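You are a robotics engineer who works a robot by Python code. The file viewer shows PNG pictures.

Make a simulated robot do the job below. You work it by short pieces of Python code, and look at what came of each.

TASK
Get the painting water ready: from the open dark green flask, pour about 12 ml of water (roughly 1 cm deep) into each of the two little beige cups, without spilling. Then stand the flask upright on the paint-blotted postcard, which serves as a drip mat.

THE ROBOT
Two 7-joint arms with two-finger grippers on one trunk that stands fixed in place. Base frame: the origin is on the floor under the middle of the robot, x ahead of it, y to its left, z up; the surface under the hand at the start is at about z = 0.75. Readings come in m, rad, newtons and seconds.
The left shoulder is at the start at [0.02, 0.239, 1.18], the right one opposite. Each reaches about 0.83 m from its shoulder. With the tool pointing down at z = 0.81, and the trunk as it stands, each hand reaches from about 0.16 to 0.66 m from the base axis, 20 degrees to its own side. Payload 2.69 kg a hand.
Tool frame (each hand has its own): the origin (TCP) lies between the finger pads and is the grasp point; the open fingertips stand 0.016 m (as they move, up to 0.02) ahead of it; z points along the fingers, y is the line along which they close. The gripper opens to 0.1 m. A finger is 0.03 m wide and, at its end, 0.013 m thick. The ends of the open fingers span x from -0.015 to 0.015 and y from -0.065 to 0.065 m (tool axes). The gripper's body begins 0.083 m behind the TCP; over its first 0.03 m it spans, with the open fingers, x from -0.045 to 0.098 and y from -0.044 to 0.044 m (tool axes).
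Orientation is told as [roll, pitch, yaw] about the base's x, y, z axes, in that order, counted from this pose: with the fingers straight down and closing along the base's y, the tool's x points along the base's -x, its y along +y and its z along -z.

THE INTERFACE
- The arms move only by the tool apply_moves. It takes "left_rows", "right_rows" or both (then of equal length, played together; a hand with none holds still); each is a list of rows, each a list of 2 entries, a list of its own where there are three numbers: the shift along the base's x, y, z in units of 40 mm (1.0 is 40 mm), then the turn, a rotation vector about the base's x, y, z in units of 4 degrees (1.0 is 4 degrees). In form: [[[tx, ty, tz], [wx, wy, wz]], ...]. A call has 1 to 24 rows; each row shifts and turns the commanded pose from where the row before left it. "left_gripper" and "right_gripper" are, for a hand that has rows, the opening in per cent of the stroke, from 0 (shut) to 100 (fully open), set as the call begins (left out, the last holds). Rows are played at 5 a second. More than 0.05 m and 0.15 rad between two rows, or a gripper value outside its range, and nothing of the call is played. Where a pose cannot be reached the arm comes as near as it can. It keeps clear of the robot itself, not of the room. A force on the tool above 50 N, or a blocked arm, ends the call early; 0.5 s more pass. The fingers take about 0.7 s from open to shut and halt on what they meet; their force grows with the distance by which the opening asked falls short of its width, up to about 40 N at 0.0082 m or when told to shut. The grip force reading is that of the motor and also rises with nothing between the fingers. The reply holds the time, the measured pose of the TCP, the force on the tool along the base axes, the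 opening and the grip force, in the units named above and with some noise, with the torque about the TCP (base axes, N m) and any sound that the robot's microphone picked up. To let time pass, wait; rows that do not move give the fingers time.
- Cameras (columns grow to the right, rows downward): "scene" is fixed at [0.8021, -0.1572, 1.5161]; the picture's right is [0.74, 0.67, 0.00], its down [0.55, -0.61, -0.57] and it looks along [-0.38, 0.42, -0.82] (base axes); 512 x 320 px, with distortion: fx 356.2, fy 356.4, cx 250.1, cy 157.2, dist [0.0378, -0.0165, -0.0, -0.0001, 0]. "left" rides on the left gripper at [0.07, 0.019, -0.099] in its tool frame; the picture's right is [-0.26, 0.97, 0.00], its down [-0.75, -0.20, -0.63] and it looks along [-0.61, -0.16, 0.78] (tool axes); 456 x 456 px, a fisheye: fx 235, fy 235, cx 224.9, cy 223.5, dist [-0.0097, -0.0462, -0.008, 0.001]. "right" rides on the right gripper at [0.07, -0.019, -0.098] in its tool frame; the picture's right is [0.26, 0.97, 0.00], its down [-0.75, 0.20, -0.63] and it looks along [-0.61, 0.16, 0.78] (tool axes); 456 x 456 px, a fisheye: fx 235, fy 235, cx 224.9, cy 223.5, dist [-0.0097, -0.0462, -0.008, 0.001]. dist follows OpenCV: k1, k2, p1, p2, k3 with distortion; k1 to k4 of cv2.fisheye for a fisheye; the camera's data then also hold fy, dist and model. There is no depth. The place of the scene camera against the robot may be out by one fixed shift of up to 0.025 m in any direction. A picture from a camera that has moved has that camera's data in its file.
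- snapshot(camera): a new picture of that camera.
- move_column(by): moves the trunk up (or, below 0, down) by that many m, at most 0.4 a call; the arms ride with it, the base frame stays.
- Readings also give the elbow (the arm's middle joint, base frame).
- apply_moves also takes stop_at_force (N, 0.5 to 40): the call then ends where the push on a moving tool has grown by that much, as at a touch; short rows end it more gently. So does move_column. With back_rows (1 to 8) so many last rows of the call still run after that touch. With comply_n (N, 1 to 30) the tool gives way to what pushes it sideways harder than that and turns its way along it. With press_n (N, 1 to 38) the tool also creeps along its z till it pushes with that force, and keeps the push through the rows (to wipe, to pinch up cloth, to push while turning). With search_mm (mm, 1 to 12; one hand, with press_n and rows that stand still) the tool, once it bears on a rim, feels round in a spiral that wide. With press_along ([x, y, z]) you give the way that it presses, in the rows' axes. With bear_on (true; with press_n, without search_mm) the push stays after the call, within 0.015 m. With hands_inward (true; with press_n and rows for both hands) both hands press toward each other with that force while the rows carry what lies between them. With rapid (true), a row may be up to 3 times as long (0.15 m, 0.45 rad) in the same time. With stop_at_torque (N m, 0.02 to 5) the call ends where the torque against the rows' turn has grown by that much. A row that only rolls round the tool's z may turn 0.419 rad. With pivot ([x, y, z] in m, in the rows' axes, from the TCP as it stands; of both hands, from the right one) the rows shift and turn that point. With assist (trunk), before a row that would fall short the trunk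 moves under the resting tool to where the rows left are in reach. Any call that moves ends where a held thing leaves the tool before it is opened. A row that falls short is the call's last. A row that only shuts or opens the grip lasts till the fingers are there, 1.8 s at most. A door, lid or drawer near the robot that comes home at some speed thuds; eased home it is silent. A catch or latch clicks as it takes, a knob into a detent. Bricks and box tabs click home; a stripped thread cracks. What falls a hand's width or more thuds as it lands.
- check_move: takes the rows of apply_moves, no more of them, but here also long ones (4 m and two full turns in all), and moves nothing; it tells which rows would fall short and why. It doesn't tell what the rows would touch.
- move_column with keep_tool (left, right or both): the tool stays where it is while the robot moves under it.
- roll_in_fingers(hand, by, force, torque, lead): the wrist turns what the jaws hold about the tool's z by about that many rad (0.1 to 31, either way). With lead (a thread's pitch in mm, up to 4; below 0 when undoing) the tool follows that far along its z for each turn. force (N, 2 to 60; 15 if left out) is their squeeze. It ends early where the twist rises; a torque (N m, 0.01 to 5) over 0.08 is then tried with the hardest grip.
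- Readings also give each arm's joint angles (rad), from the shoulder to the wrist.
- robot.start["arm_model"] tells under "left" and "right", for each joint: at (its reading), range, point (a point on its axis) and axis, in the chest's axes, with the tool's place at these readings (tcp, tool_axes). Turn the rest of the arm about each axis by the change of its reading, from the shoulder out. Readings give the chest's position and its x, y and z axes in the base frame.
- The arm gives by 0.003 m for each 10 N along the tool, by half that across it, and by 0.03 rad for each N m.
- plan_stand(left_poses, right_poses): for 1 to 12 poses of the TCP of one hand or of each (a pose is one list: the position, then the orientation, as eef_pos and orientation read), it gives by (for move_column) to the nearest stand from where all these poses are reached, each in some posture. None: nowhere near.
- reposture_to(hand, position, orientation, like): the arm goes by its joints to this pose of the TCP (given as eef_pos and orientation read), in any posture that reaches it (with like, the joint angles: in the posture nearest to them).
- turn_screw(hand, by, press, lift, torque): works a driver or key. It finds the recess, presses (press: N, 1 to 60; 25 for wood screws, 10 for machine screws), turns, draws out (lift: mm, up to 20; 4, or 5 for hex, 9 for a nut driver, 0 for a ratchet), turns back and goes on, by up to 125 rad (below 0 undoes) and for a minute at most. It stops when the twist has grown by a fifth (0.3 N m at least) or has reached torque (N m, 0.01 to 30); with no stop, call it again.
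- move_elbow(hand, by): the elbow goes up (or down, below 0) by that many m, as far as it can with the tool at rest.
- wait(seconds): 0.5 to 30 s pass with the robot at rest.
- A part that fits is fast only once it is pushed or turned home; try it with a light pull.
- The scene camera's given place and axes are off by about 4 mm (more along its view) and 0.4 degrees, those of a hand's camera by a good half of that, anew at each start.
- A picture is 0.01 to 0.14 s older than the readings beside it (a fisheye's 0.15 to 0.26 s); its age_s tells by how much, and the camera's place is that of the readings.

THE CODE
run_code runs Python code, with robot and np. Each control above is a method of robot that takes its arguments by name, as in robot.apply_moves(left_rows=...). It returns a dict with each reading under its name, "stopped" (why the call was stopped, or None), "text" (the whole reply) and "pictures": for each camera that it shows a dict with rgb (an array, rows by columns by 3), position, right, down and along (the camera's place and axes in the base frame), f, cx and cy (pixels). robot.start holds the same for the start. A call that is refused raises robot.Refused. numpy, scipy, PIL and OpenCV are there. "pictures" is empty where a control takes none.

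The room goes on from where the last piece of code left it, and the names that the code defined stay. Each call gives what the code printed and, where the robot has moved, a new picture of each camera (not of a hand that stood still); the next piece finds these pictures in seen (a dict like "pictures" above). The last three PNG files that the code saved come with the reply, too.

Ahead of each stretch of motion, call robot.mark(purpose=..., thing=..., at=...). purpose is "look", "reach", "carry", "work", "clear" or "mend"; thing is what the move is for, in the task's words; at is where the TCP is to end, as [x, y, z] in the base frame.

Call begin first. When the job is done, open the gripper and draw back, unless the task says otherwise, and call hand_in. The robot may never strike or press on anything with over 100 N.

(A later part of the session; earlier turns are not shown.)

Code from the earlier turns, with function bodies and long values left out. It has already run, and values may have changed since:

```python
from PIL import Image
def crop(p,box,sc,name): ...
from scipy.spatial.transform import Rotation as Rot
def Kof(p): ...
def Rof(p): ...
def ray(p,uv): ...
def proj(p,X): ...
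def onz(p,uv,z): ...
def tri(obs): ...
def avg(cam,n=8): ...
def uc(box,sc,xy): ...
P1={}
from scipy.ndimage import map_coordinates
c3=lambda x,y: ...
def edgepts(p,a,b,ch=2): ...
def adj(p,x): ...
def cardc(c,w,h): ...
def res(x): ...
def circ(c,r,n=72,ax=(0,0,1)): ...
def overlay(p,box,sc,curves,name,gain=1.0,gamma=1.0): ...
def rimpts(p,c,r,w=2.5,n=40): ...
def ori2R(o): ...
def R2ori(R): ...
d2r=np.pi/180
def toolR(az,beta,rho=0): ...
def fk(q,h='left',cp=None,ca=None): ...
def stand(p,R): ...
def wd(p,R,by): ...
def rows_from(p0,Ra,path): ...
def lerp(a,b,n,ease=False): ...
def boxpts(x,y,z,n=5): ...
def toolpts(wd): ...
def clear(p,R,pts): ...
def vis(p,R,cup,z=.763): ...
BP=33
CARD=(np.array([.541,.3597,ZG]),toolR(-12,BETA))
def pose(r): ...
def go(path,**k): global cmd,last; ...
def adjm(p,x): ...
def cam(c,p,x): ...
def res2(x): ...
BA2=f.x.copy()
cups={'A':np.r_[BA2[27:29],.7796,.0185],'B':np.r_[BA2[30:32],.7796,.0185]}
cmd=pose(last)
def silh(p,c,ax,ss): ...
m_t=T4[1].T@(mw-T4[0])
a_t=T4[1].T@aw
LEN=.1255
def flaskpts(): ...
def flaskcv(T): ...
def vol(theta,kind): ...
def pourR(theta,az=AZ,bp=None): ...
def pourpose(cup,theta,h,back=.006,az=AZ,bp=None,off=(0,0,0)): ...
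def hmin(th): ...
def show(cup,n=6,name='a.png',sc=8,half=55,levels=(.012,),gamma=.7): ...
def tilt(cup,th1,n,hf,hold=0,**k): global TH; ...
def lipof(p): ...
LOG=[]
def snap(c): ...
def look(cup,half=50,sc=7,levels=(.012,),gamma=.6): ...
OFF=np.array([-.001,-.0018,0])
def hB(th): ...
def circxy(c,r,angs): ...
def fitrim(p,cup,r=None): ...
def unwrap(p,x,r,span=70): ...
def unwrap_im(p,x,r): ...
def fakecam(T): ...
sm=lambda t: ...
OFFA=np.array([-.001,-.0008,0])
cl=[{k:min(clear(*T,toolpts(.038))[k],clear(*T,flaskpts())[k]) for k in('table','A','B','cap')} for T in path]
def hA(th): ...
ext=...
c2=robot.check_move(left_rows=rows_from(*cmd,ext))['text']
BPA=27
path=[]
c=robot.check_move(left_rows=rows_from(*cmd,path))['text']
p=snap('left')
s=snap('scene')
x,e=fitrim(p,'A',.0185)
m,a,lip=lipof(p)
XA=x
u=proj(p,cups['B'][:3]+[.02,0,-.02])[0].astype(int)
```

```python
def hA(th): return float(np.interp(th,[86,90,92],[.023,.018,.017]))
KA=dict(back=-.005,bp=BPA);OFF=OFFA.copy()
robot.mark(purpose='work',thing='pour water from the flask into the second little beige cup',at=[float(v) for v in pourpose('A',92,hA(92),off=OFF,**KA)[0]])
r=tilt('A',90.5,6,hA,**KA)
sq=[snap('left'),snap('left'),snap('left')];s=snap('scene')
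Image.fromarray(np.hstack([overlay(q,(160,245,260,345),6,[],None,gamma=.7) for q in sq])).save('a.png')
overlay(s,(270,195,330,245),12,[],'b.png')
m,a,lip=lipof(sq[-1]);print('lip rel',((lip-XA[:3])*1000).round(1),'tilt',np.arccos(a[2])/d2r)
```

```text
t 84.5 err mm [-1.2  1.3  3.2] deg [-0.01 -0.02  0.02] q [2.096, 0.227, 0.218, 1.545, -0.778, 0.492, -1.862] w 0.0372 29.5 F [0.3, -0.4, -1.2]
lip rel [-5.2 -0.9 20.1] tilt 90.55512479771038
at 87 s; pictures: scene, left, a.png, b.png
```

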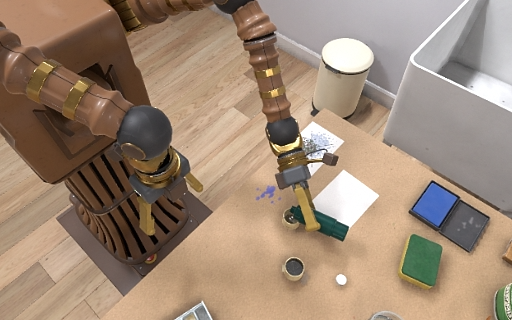

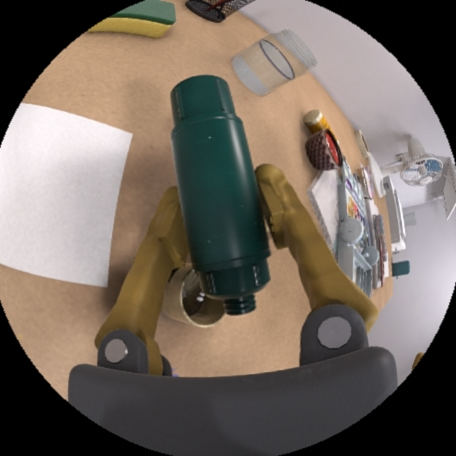

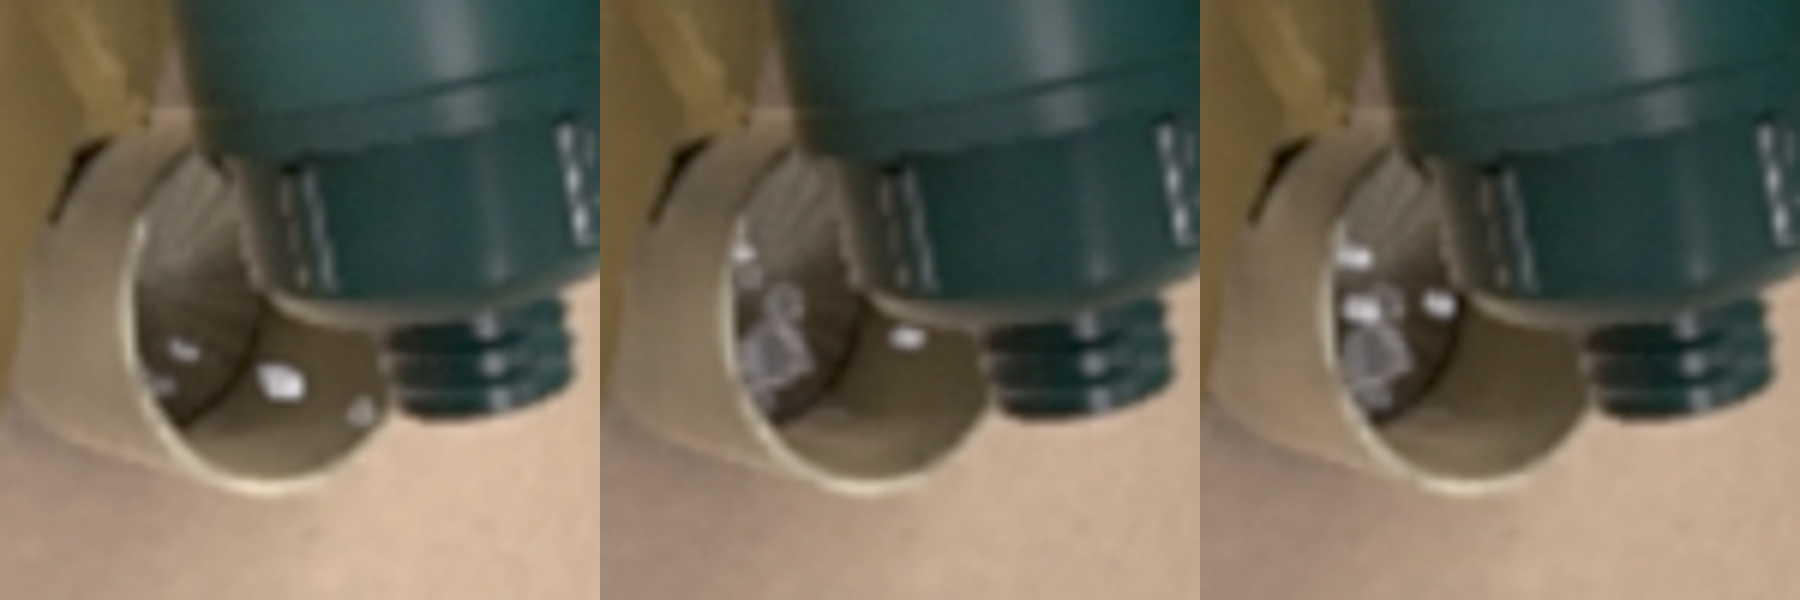

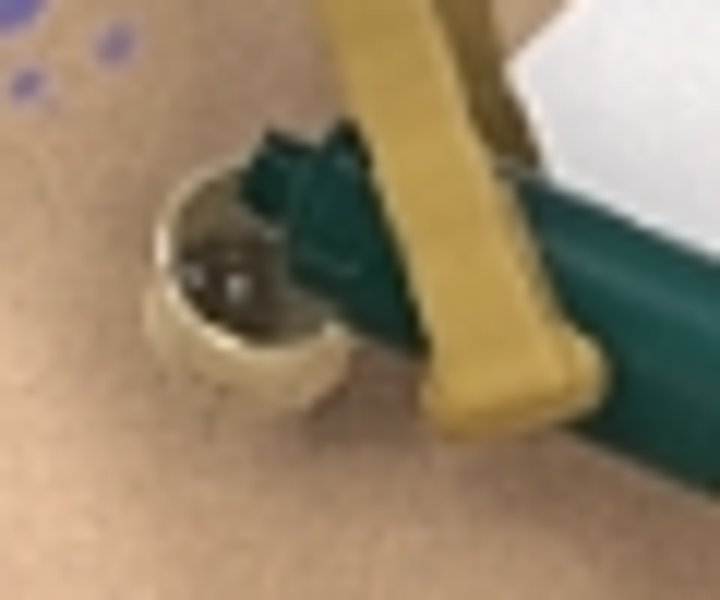

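```python
r=tilt('A',91.7,3,hA,**KA)
sq=[snap('left'),snap('left'),snap('left')]
Image.fromarray(np.hstack([overlay(q,(160,245,260,345),6,[],None,gamma=.7) for q in sq])).save('a.png')
def lev(p,name='b.png'):
    x,e=fitrim(p,'A',.0185);m,a,lip=lipof(p);print('lip rel',((lip-x[:3])*1000).round(1),'tilt',round(np.arccos(a[2])/d2r,2),round(e,2))
    Image.fromarray(unwrap_im(p,x,.0185)).save(name);return x
x=lev(sq[-1])
```

```text
t 89.5 err mm [-1.4  1.3  2. ] deg [0.06 0.09 0.07] q [2.1, 0.215, 0.204, 1.543, -0.778, 0.497, -1.88] w 0.0372 29.5 F [0.1, 0.6, 0.2]
lip rel [-5.6 -1.  19.9] tilt 91.64 0.08
at 91 s; pictures: scene, a.png, b.png
```

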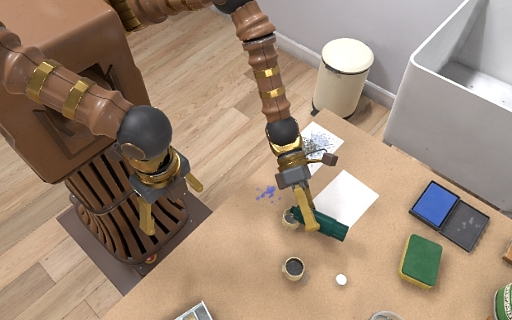

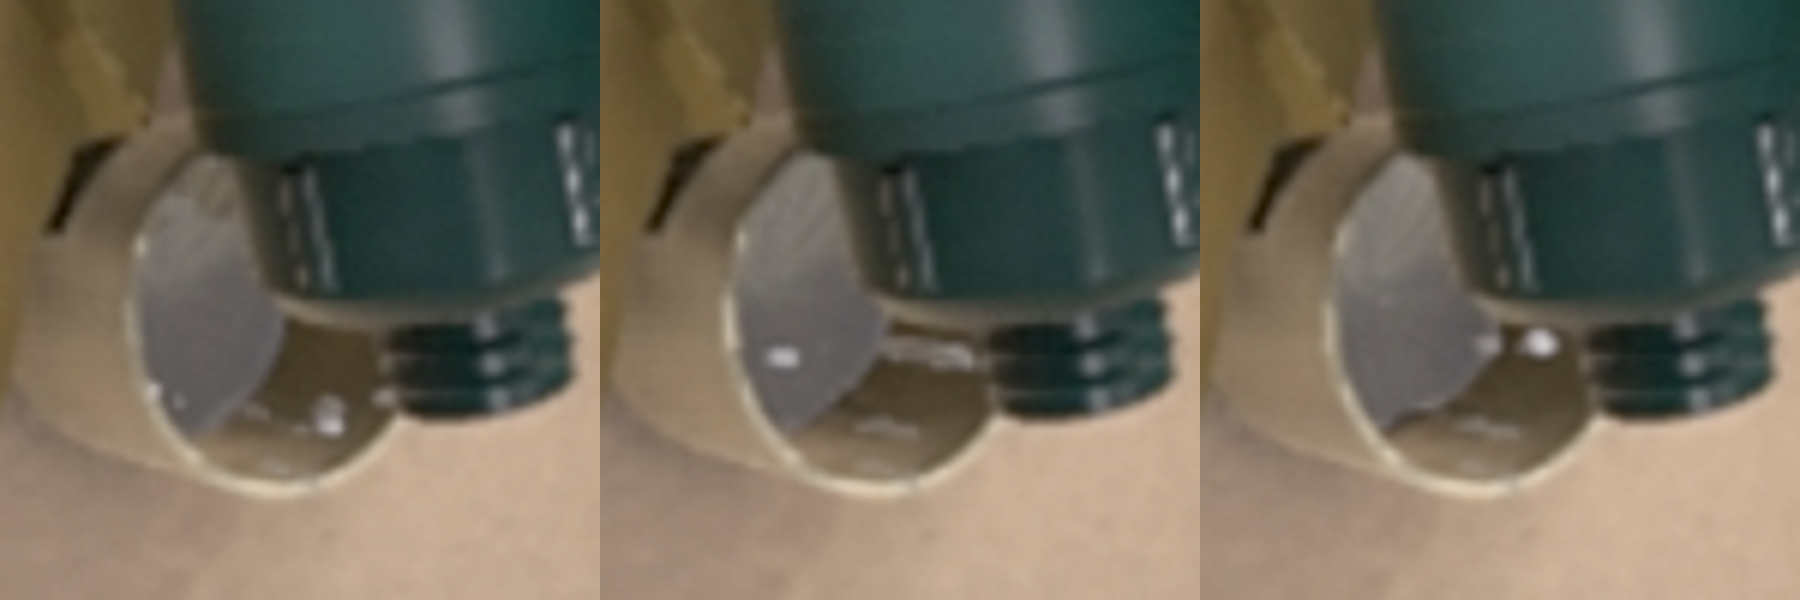

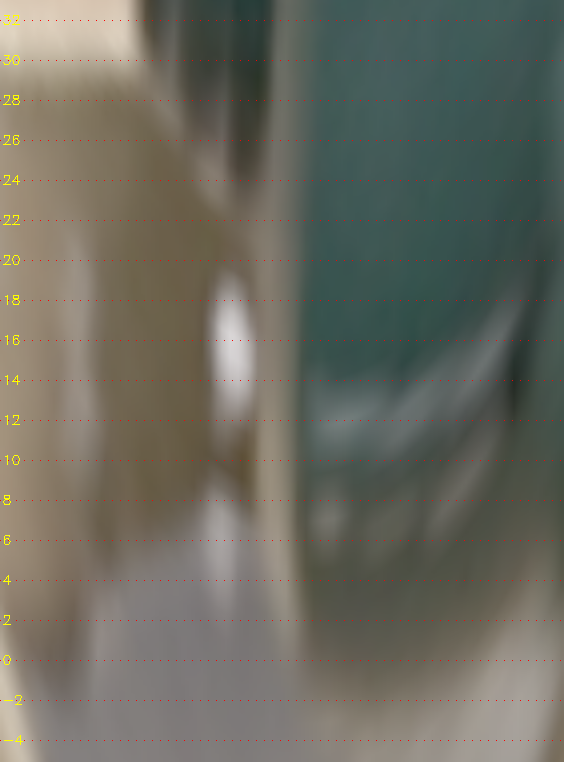

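```python
def level(p,x,r=.0185,angs=np.arange(-44,-23,2)):
    v=x[:2]-p['position'][:2];an=np.arctan2(v[1],v[0])+angs*d2r;zs=np.arange(.752,.770,.0001);out=[]
    im=p['rgb'].astype(float);g=im[:,:,2]-.6*im[:,:,0]
    for a_ in an:
        X=np.c_[np.tile(x[:2]+r*np.array([np.cos(a_),np.sin(a_)]),(len(zs),1)),zs];q=proj(p,X)
        val=map_coordinates(g,[q[:,1],q[:,0]],order=1);hi=np.median(val[:25]);lo=np.percentile(val[-50:],25)
        out.append(zs[np.argmax(val<(hi+lo)/2)])
    return (np.median(out)-.75)*1000
path=[pourpose('A',t,hA(t),back=bk,bp=BPA,off=OFF) for t,bk in zip(np.linspace(91.8,92.5,7),np.linspace(-.0045,-.002,7))]
r=go(path);TH=92.5
sq=[];lv=[]
for i in range(24):
    p=snap('left')
    if i==0: x,e=fitrim(p,'A',.0185);p_ref=p
    q=dict(p_ref);q['rgb']=p['rgb'];sq.append(q);lv.append(level(q,x))
    if i>=1 and min(lv[-2:])>=11.3 and np.mean(lv[-2:])>=11.7: break
done=min(lv[-2:])>=11.3
if done:
    r=go([pourpose('A',t,h,back=-.002,bp=BPA,off=OFF) for t,h in [(91.5,.0175),(90,.0185),(88.5,.02),(87.5,.0215)]]);TH=87.5
print(np.round(lv,1),done)
p=snap('left');x2=lev(p);print(level(p,x2))
Image.fromarray(np.hstack([overlay(q,(160,245,260,345),5,[],None,gamma=.7) for q in (sq[0],sq[len(sq)//2],sq[-1],p)])).save('a.png')
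```

```text
t 96.4 err mm [-0.4 -0.4  1.6] deg [ 0.2  -0.07  0.17] q [2.096, 0.204, 0.199, 1.531, -0.782, 0.499, -1.89] w 0.0367 29.1 F [0.1, -0.2, -0.4]
t 104.2 err mm [-0.9  0.8  2.7] deg [ 0.17 -0.07 -0.12] q [2.089, 0.251, 0.243, 1.532, -0.787, 0.471, -1.803] w 0.0367 29.6 F [-0.1, -0.8, -0.4]
[ 7.6  8.9  9.3  9.6  9.9  9.6 10.1 10.4 10.8 10.7 10.6 11.7 11.6 11.6
 11.5 11.6 11.6 11.6 11.5 11.5 11.5 11.6 11.7 11.6] True
lip rel [-2.1 -0.4 24.5] tilt 87.91 0.15
11.9999999999989
at 105 s; pictures: scene, left, b.png, a.png
```

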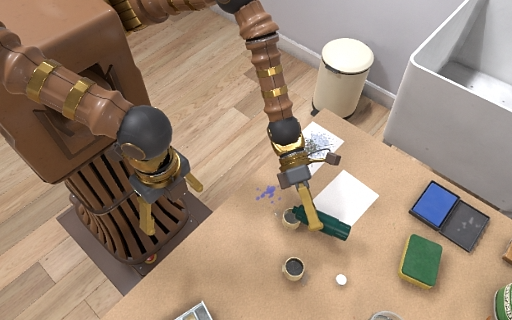

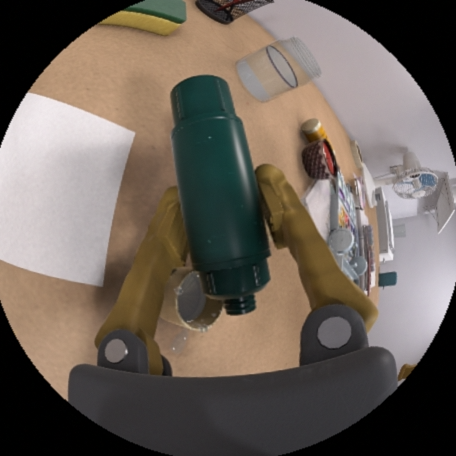

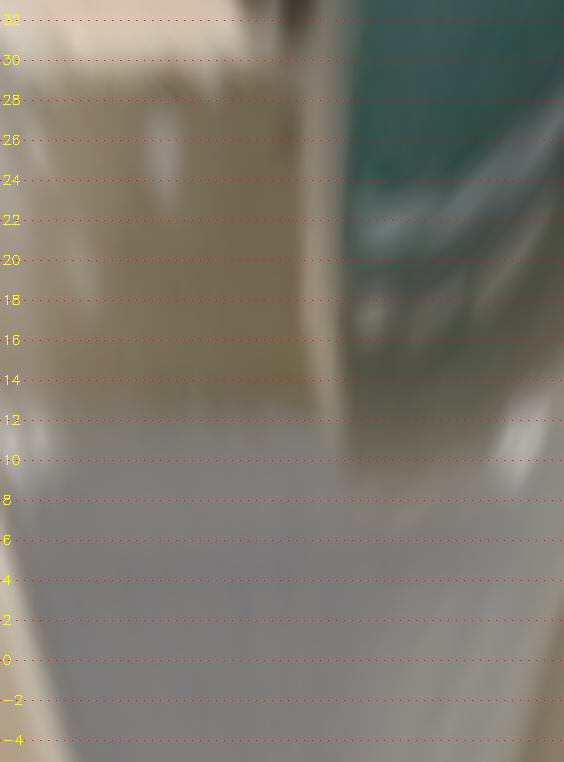

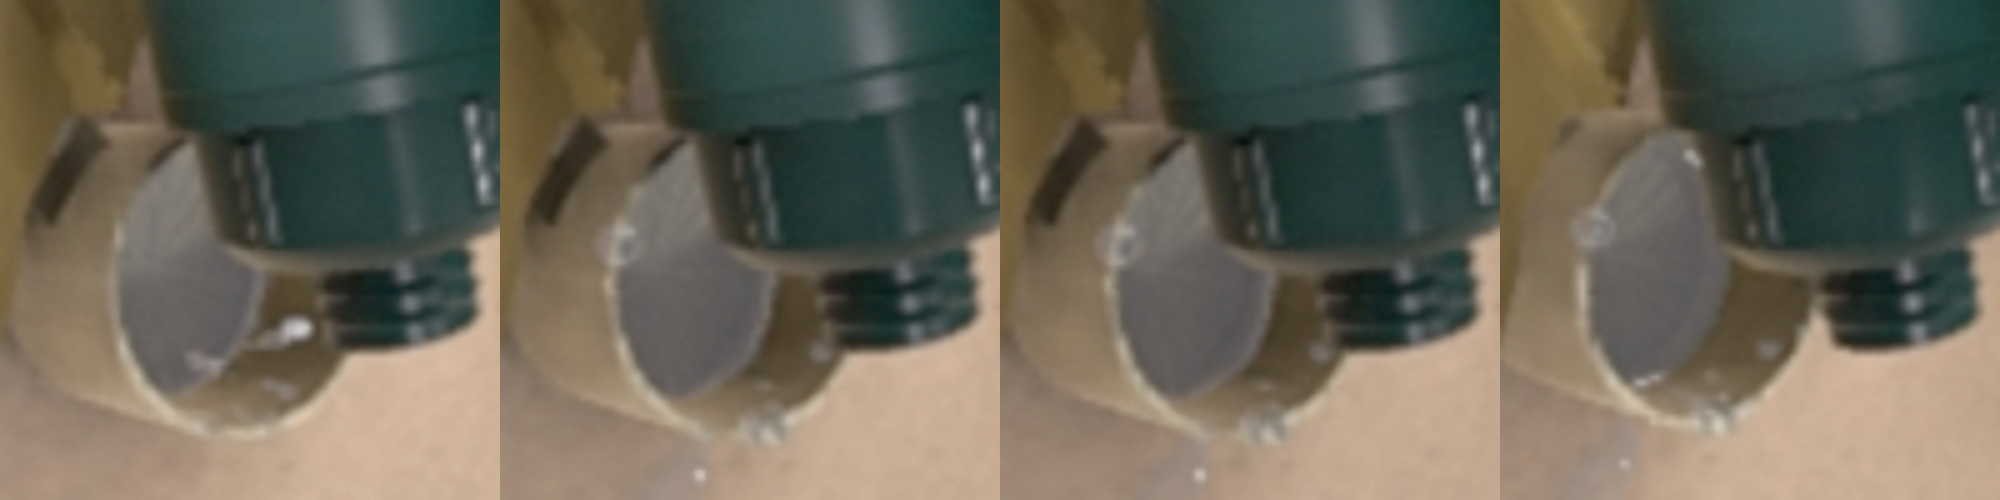

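```python
ims=[overlay(q,(150,260,250,375),4,[],None,gamma=.8) for q in sq[:12]]
Image.fromarray(np.vstack([np.hstack(ims[i:i+4]) for i in (0,4,8)])).save('a.png')
p=cam('left',avg('left',6)[0],BA2);s=cam('scene',avg('scene',8)[0],BA2)
overlay(p,(130,255,260,380),8,[],'b.png')
d=np.clip(128+4*(s['rgb'].astype(float)-P1['scene']['rgb']),0,255).astype(np.uint8);sd=dict(s);sd['rgb']=d
Image.fromarray(np.hstack([overlay(q,(255,185,330,295),8,[],None) for q in (P1['scene'],s,sd)])).save('c.png')
x2,e=fitrim(p,'A',.0185);print(level(p,x2),x2,e)
```

```text
12.199999999998878 [0.63059384 0.15416382 0.7796     0.0185    ] 0.1249632841915614
at 105 s; pictures: a.png, b.png, c.png
```

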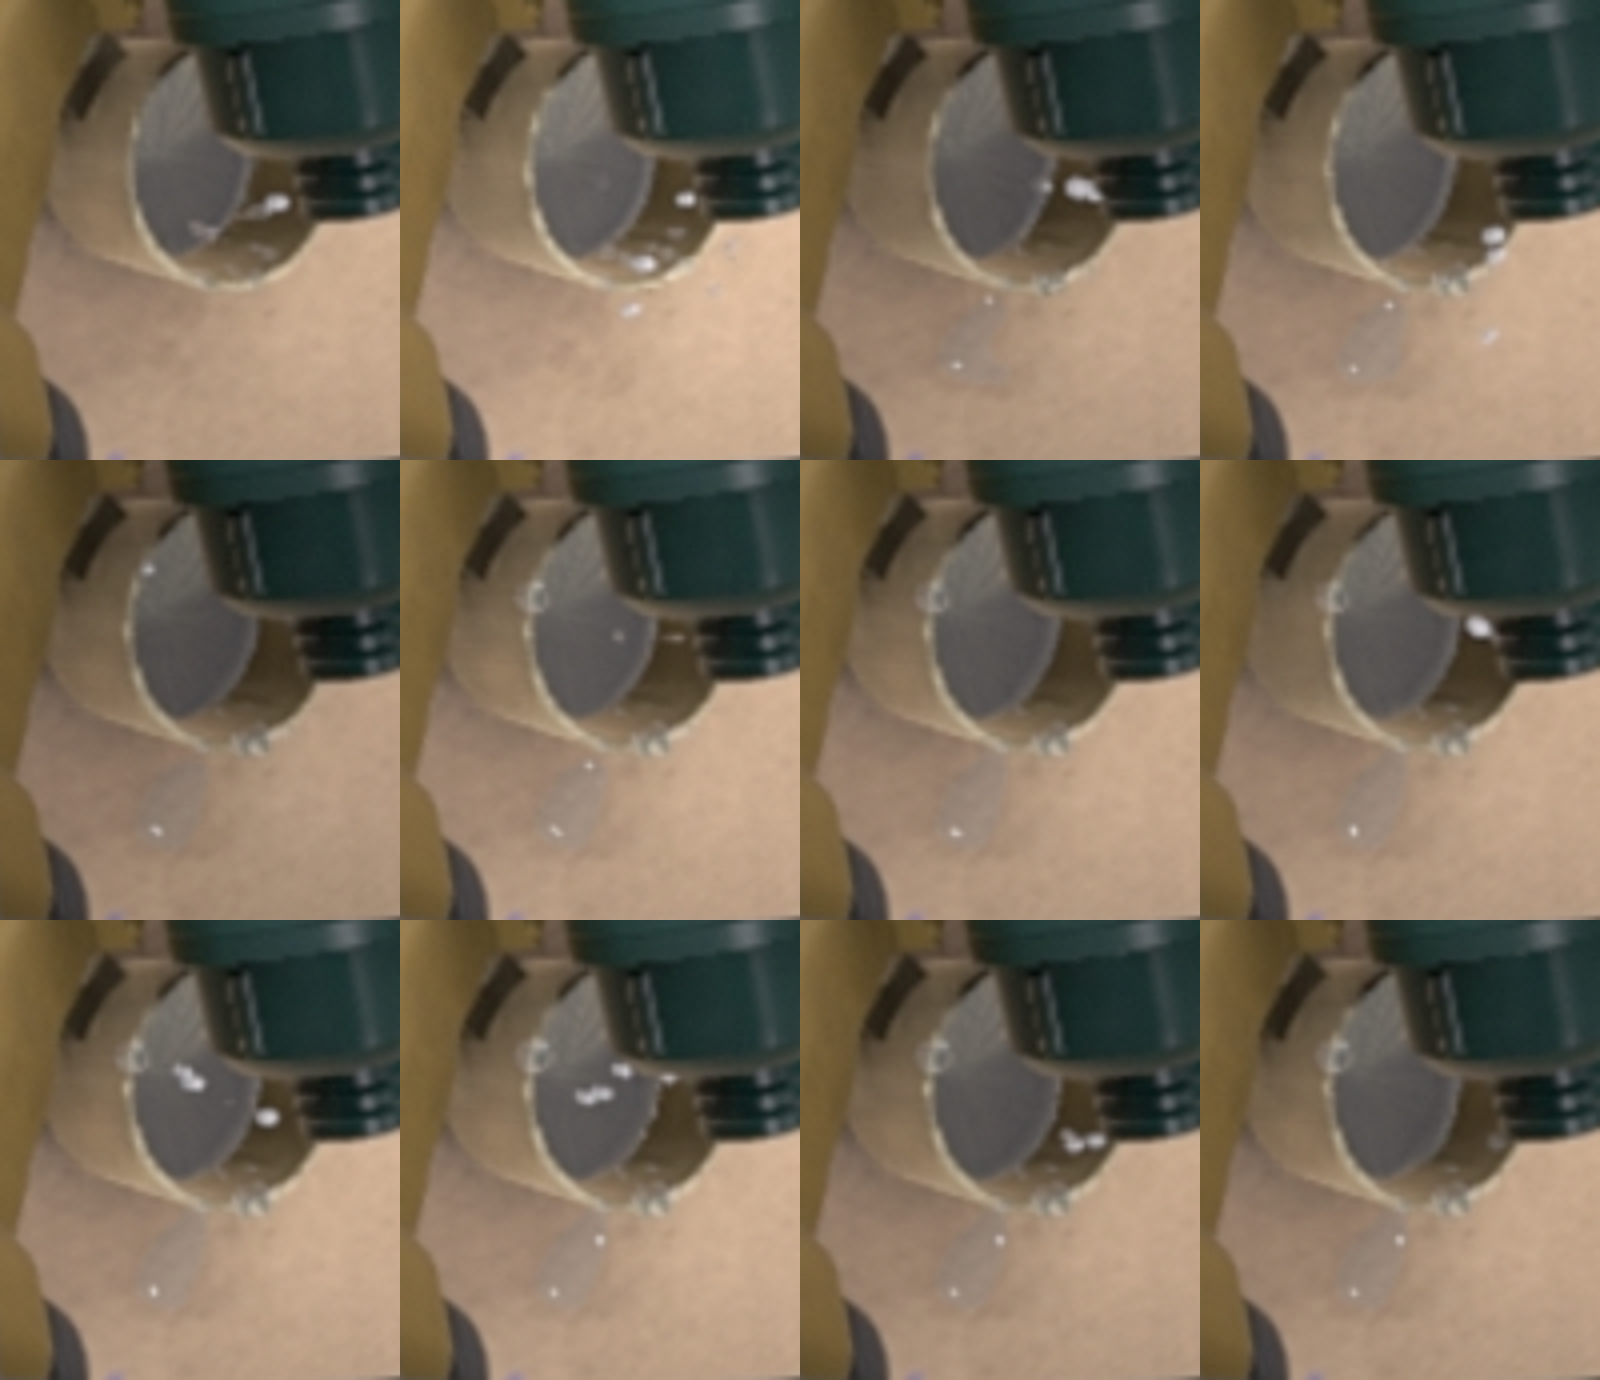

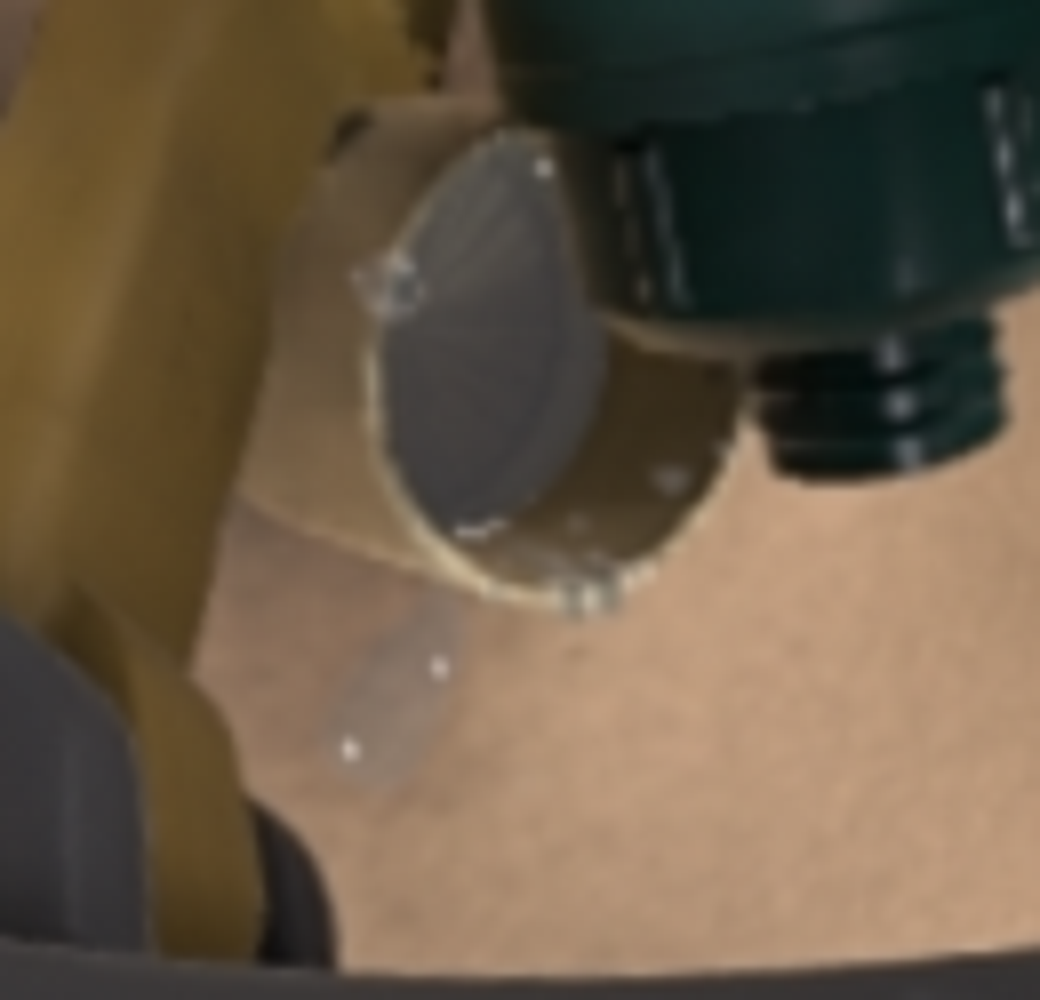

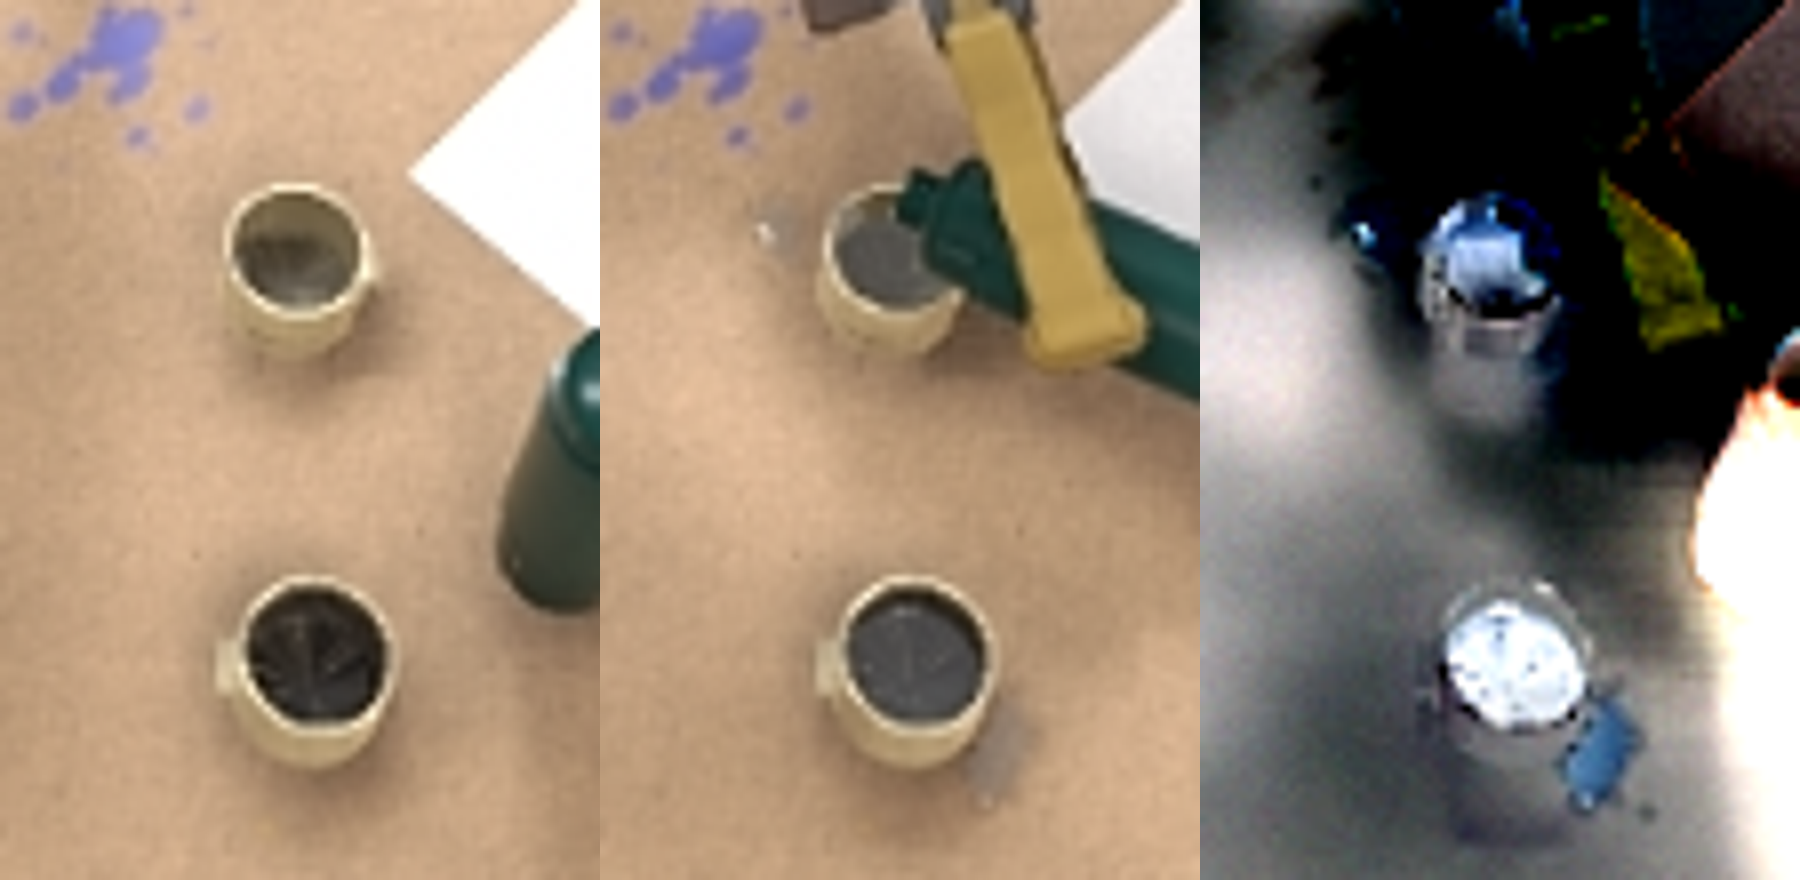

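```python
Rp=toolR(-20,40);a=Rp@a_t;ax=np.cross(a,[0,0,1.]);Rp=Rot.from_rotvec(ax/np.linalg.norm(ax)*np.arccos(a[2])).as_matrix()@Rp
b_t=m_t-a_t*LEN
CC=np.array([BA2[18],BA2[19],.7503])
PLACE=(CC-Rp@b_t,Rp);ABOVE=(PLACE[0]+[0,0,.008],Rp)
print(PLACE[0])
# flask-bottom trajectory: tilt back over the cup first, then travel while coming upright
n=24;path=[]
end=pourpose('A',45,.092,back=-.002,bp=33,off=OFF)
for i in range(1,n+1):
    t=i/n;u=sm(t/.85)
    th=87.5*(1-u)
    R=Rot.from_rotvec(Rot.from_matrix(Rp@cmd[1].T).as_rotvec()*u).as_matrix()@cmd[1]
    a=R@a_t;ct=a[2];st=np.sqrt(max(0,1-ct*ct))
    m0=cmd[0]+cmd[1]@m_t;m1=ABOVE[0]+Rp@m_t
    v=sm((t-.17)/.78);mxy=m0[:2]+(m1[:2]-m0[:2])*v
    a0=cmd[1]@a_t;gap0=m0[2]-LEN*a0[2]-.0176*np.sqrt(1-a0[2]**2)-.7503
    gap=gap0+.012*sm(t/.25)+(.008-gap0-.012)*sm((t-.62)/.38)
    m=np.r_[mxy,.7503+gap+LEN*ct+.0176*st]
    path.append((m-R@m_t,R))
ok=True
for T in path:
    c1,c2=clear(*T,toolpts(.038)),clear(*T,flaskpts());print(round(np.arccos(min(1,(T[1]@a_t)[2]))/d2r),T[0].round(3),c1,c2);ok&=min(*c1.values(),*c2.values())>=6
c=robot.check_move(left_rows=rows_from(*cmd,path))['text'];print(c,ok)
if ok and 'every row' in c:
    robot.mark(purpose='carry',thing='dark green flask to the paint-blotted postcard',at=[float(v) for v in PLACE[0]])
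    r=go(path)
    p=cam('left',avg('left',3)[0],BA2);m,a,_=lipof(p);print('bottom',(m-a*LEN).round(4),a.round(4))
```

```text
[0.54036738 0.35984001 0.82409932]
87 [0.678 0.168 0.807] {'table': 15, 'A': 12, 'B': 61, 'cap': 105} {'table': 33, 'A': 8, 'B': 68, 'cap': 68}
86 [0.677 0.169 0.811] {'table': 19, 'A': 12, 'B': 65, 'cap': 108} {'table': 36, 'A': 13, 'B': 70, 'cap': 72}
83 [0.677 0.171 0.816] {'table': 25, 'A': 14, 'B': 70, 'cap': 112} {'table': 40, 'A': 20, 'B': 74, 'cap': 77}
80 [0.675 0.173 0.823] {'table': 33, 'A': 16, 'B': 77, 'cap': 117} {'table': 43, 'A': 27, 'B': 78, 'cap': 83}
76 [0.673 0.176 0.83 ] {'table': 40, 'A': 20, 'B': 82, 'cap': 123} {'table': 45, 'A': 35, 'B': 85, 'cap': 90}
72 [0.669 0.183 0.836] {'table': 47, 'A': 24, 'B': 89, 'cap': 131} {'table': 46, 'A': 42, 'B': 95, 'cap': 101}
66 [0.663 0.191 0.842] {'table': 52, 'A': 29, 'B': 99, 'cap': 142} {'table': 46, 'A': 48, 'B': 106, 'cap': 114}
61 [0.655 0.202 0.848] {'table': 57, 'A': 36, 'B': 111, 'cap': 154} {'table': 46, 'A': 55, 'B': 120, 'cap': 129}
54 [0.646 0.214 0.854] {'table': 62, 'A': 46, 'B': 124, 'cap': 168} {'table': 46, 'A': 63, 'B': 135, 'cap': 146}
48 [0.636 0.227 0.859] {'table': 68, 'A': 57, 'B': 139, 'cap': 183} {'table': 46, 'A': 71, 'B': 151, 'cap': 163}
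41 [0.626 0.241 0.863] {'table': 73, 'A': 69, 'B': 155, 'cap': 199} {'table': 46, 'A': 81, 'B': 167, 'cap': 182}
35 [0.614 0.254 0.867] {'table': 78, 'A': 83, 'B': 171, 'cap': 215} {'table': 46, 'A': 90, 'B': 183, 'cap': 200}
28 [0.603 0.268 0.87 ] {'table': 81, 'A': 96, 'B': 187, 'cap': 230} {'table': 46, 'A': 101, 'B': 199, 'cap': 217}
22 [0.592 0.281 0.871] {'table': 84, 'A': 110, 'B': 203, 'cap': 244} {'table': 46, 'A': 112, 'B': 213, 'cap': 234}
16 [0.582 0.294 0.872] {'table': 87, 'A': 123, 'B': 218, 'cap': 258} {'table': 46, 'A': 124, 'B': 227, 'cap': 250}
11 [0.572 0.306 0.871] {'table': 89, 'A': 134, 'B': 232, 'cap': 270} {'table': 44, 'A': 135, 'B': 240, 'cap': 265}
7 [0.564 0.318 0.867] {'table': 88, 'A': 144, 'B': 244, 'cap': 281} {'table': 40, 'A': 145, 'B': 252, 'cap': 277}
4 [0.556 0.329 0.861] {'table': 85, 'A': 152, 'B': 254, 'cap': 290} {'table': 35, 'A': 155, 'B': 263, 'cap': 289}
1 [0.55  0.339 0.854] {'table': 80, 'A': 159, 'B': 263, 'cap': 298} {'table': 29, 'A': 164, 'B': 273, 'cap': 299}
0 [0.546 0.347 0.848] {'table': 73, 'A': 166, 'B': 271, 'cap': 304} {'table': 23, 'A': 172, 'B': 282, 'cap': 307}
0 [0.543 0.354 0.842] {'table': 67, 'A': 170, 'B': 277, 'cap': 309} {'table': 17, 'A': 179, 'B': 289, 'cap': 313}
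0 [0.541 0.359 0.837] {'table': 62, 'A': 173, 'B': 280, 'cap': 312} {'table': 12, 'A': 184, 'B': 294, 'cap': 317}
0 [0.54  0.36  0.833] {'table': 59, 'A': 173, 'B': 281, 'cap': 312} {'table': 9, 'A': 185, 'B': 295, 'cap': 318}
0 [0.54  0.36  0.832] {'table': 58, 'A': 173, 'B': 281, 'cap': 312} {'table': 7, 'A': 185, 'B': 295, 'cap': 318}
every row is in reach True
t 110.0 err mm [-0.6 -0.2  1.9] deg [-0.1   0.01 -0.03] q [2.587, 0.876, 0.049, 1.946, -0.04, 0.059, -1.028] w 0.0367 28.9 F [0.2, -0.2, -1.0]
bottom [0.5393 0.3601 0.7593] [0.0051 0.0008 1.    ]
at 110 s; pictures: scene, left
```

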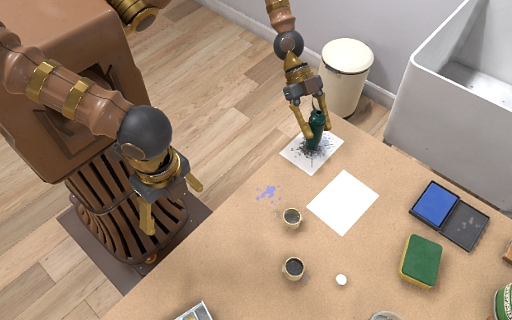

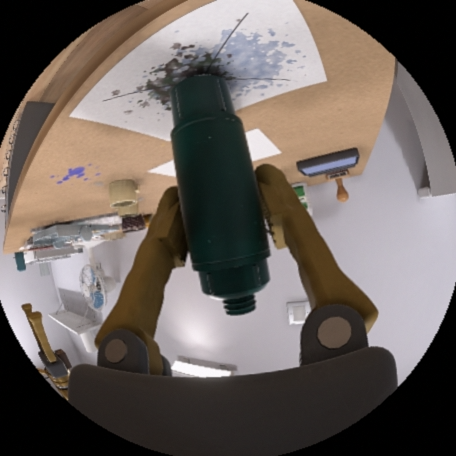

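```python
dz=np.cumsum([.002,.002,.002,.0015]+[.001]*7)
r=go([(cmd[0]-[0,0,d],cmd[1]) for d in dz],stop_at_force=2.5);print(r['text'][:500])
w=robot.wait(seconds=.6);print(w['left_mean force'],w['left_eef_pos'])
p=cam('left',avg('left',3)[0],BA2);m,a,_=lipof(p);print('bottom',(m-a*LEN).round(4),a.round(4))
```

```text
STOPPED stopped in row 8 (left hand): the force on the tool changed by as much as was asked; the commanded pose now lies on the row's line, as far along as the tool got
t 112.0 err mm [-1.3 -1.7  8.3] deg [ 0.04 -0.04 -0.14] q [2.559, 0.89, 0.063, 1.944, -0.051, 0.077, -1.033] w 0.0367 29.0 F [0.5, 0.5, 1.2]
clock: 112.0
left_eef_pos: [0.5391, 0.3581, 0.8259]
left_orientation: [-0.019, -0.865, -0.337]
left_wrist_force: [0.5, 0.5, 1.2]
left_wrist_torque: [0.01, -0.03, 0.03]
left_gripper_width: 0.0367
left_gripper_force: 29.0
left_joint angles: [2.559, 0.89, 0.063, 1.944, -0.051, 0.077, -1.033]
left_elbow: [0.1571, 0.4909, 1.157]
right_eef_pos: [0.4877, -0.0392, 0.9305]
right_orientation: [-0.004, 0.001, -0.002]
right_wrist_force: [0.4, 0.5, 0.4]
right_wrist_torque: [0.02, -0.01, 0.0]
right_gripper_wi
[0.82, 0.47, 1.69] [0.5391, 0.3581, 0.8259]
bottom [0.5381 0.3582 0.7509] [0.0047 0.0001 1.    ]
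at 113 s; pictures: scene, left
```

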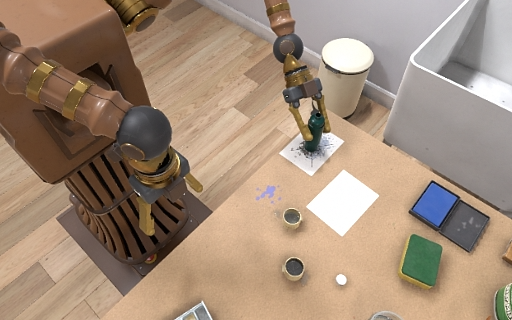

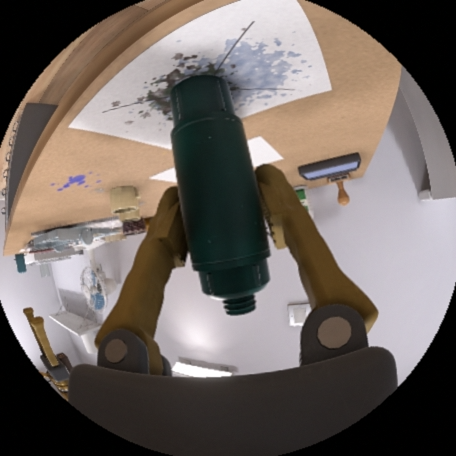

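```python
back=(cmd[0]-.12*cmd[1][:,2]+[0,0,.02],cmd[1])
path=lerp(cmd,back,10,True)
c=robot.check_move(left_rows=rows_from(*cmd,path))['text'];print(c)
assert 'every row' in c
robot.mark(purpose='clear',thing='dark green flask',at=[float(v) for v in back[0]])
r=go([cmd,cmd],left_gripper=75)
assert r['left_gripper_width']>.06
r=go(path)
s=cam('scene',avg('scene',8)[0],BA2);p=cam('left',avg('left',6)[0],BA2)
Image.fromarray(np.hstack([overlay(q,(250,100,390,300),5,[],None) for q in (P1['scene'],s)])).save('a.png')
overlay(p,(60,20,360,260),4,[circ([.5381,.3582,.751],.0175),circ([.5381,.3582,.8762],.0075)],'b.png')
```

```text
every row is in reach
t 113.7 err mm [-0.8  0.3  0.9] deg [-0.16  0.12  0.13] q [2.559, 0.892, 0.065, 1.944, -0.052, 0.073, -1.035] w 0.0752 0.1 F [-0.6, -0.7, -0.6]
t 118.3 err mm [0.5 1.4 1.6] deg [-0.16  0.12  0.13] q [2.717, 0.073, -0.726, 2.157, -1.524, 0.922, 0.85] w 0.0752 0.1 F [0.9, -0.9, 0.4]
at 118 s; pictures: scene, left, a.png, b.png
```

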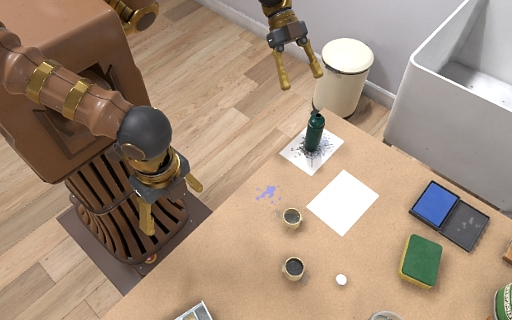

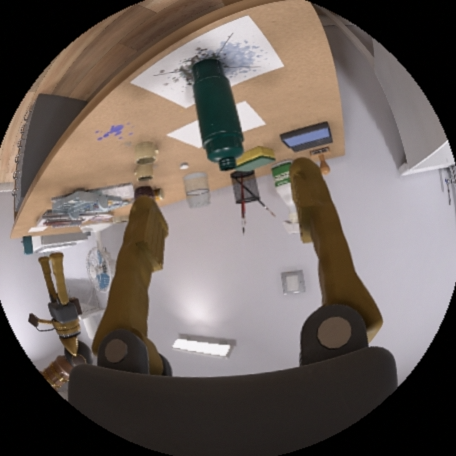

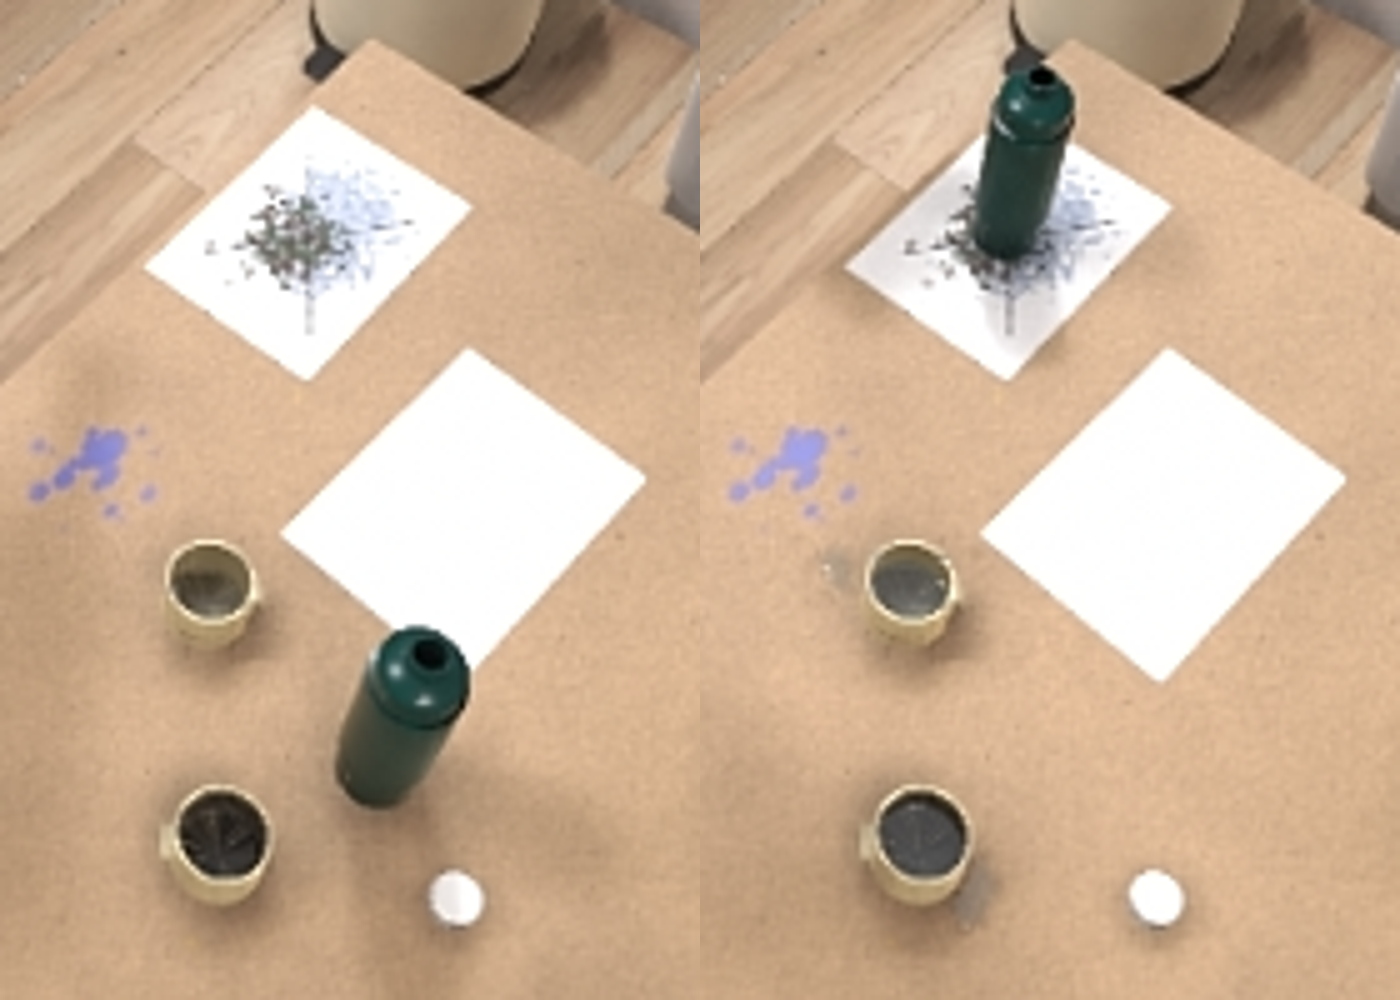

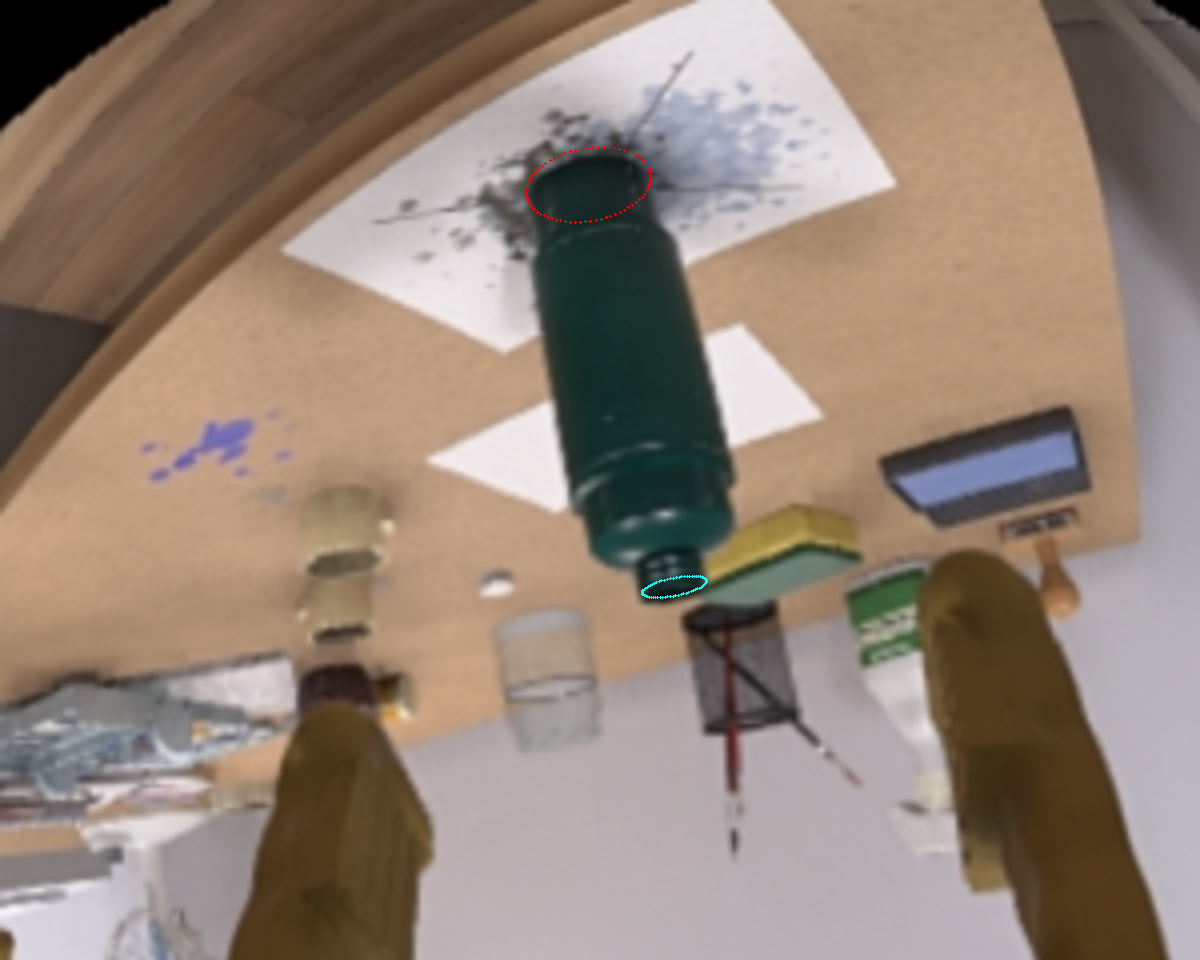

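Request:
hand_in()

```text
Handed in.
```

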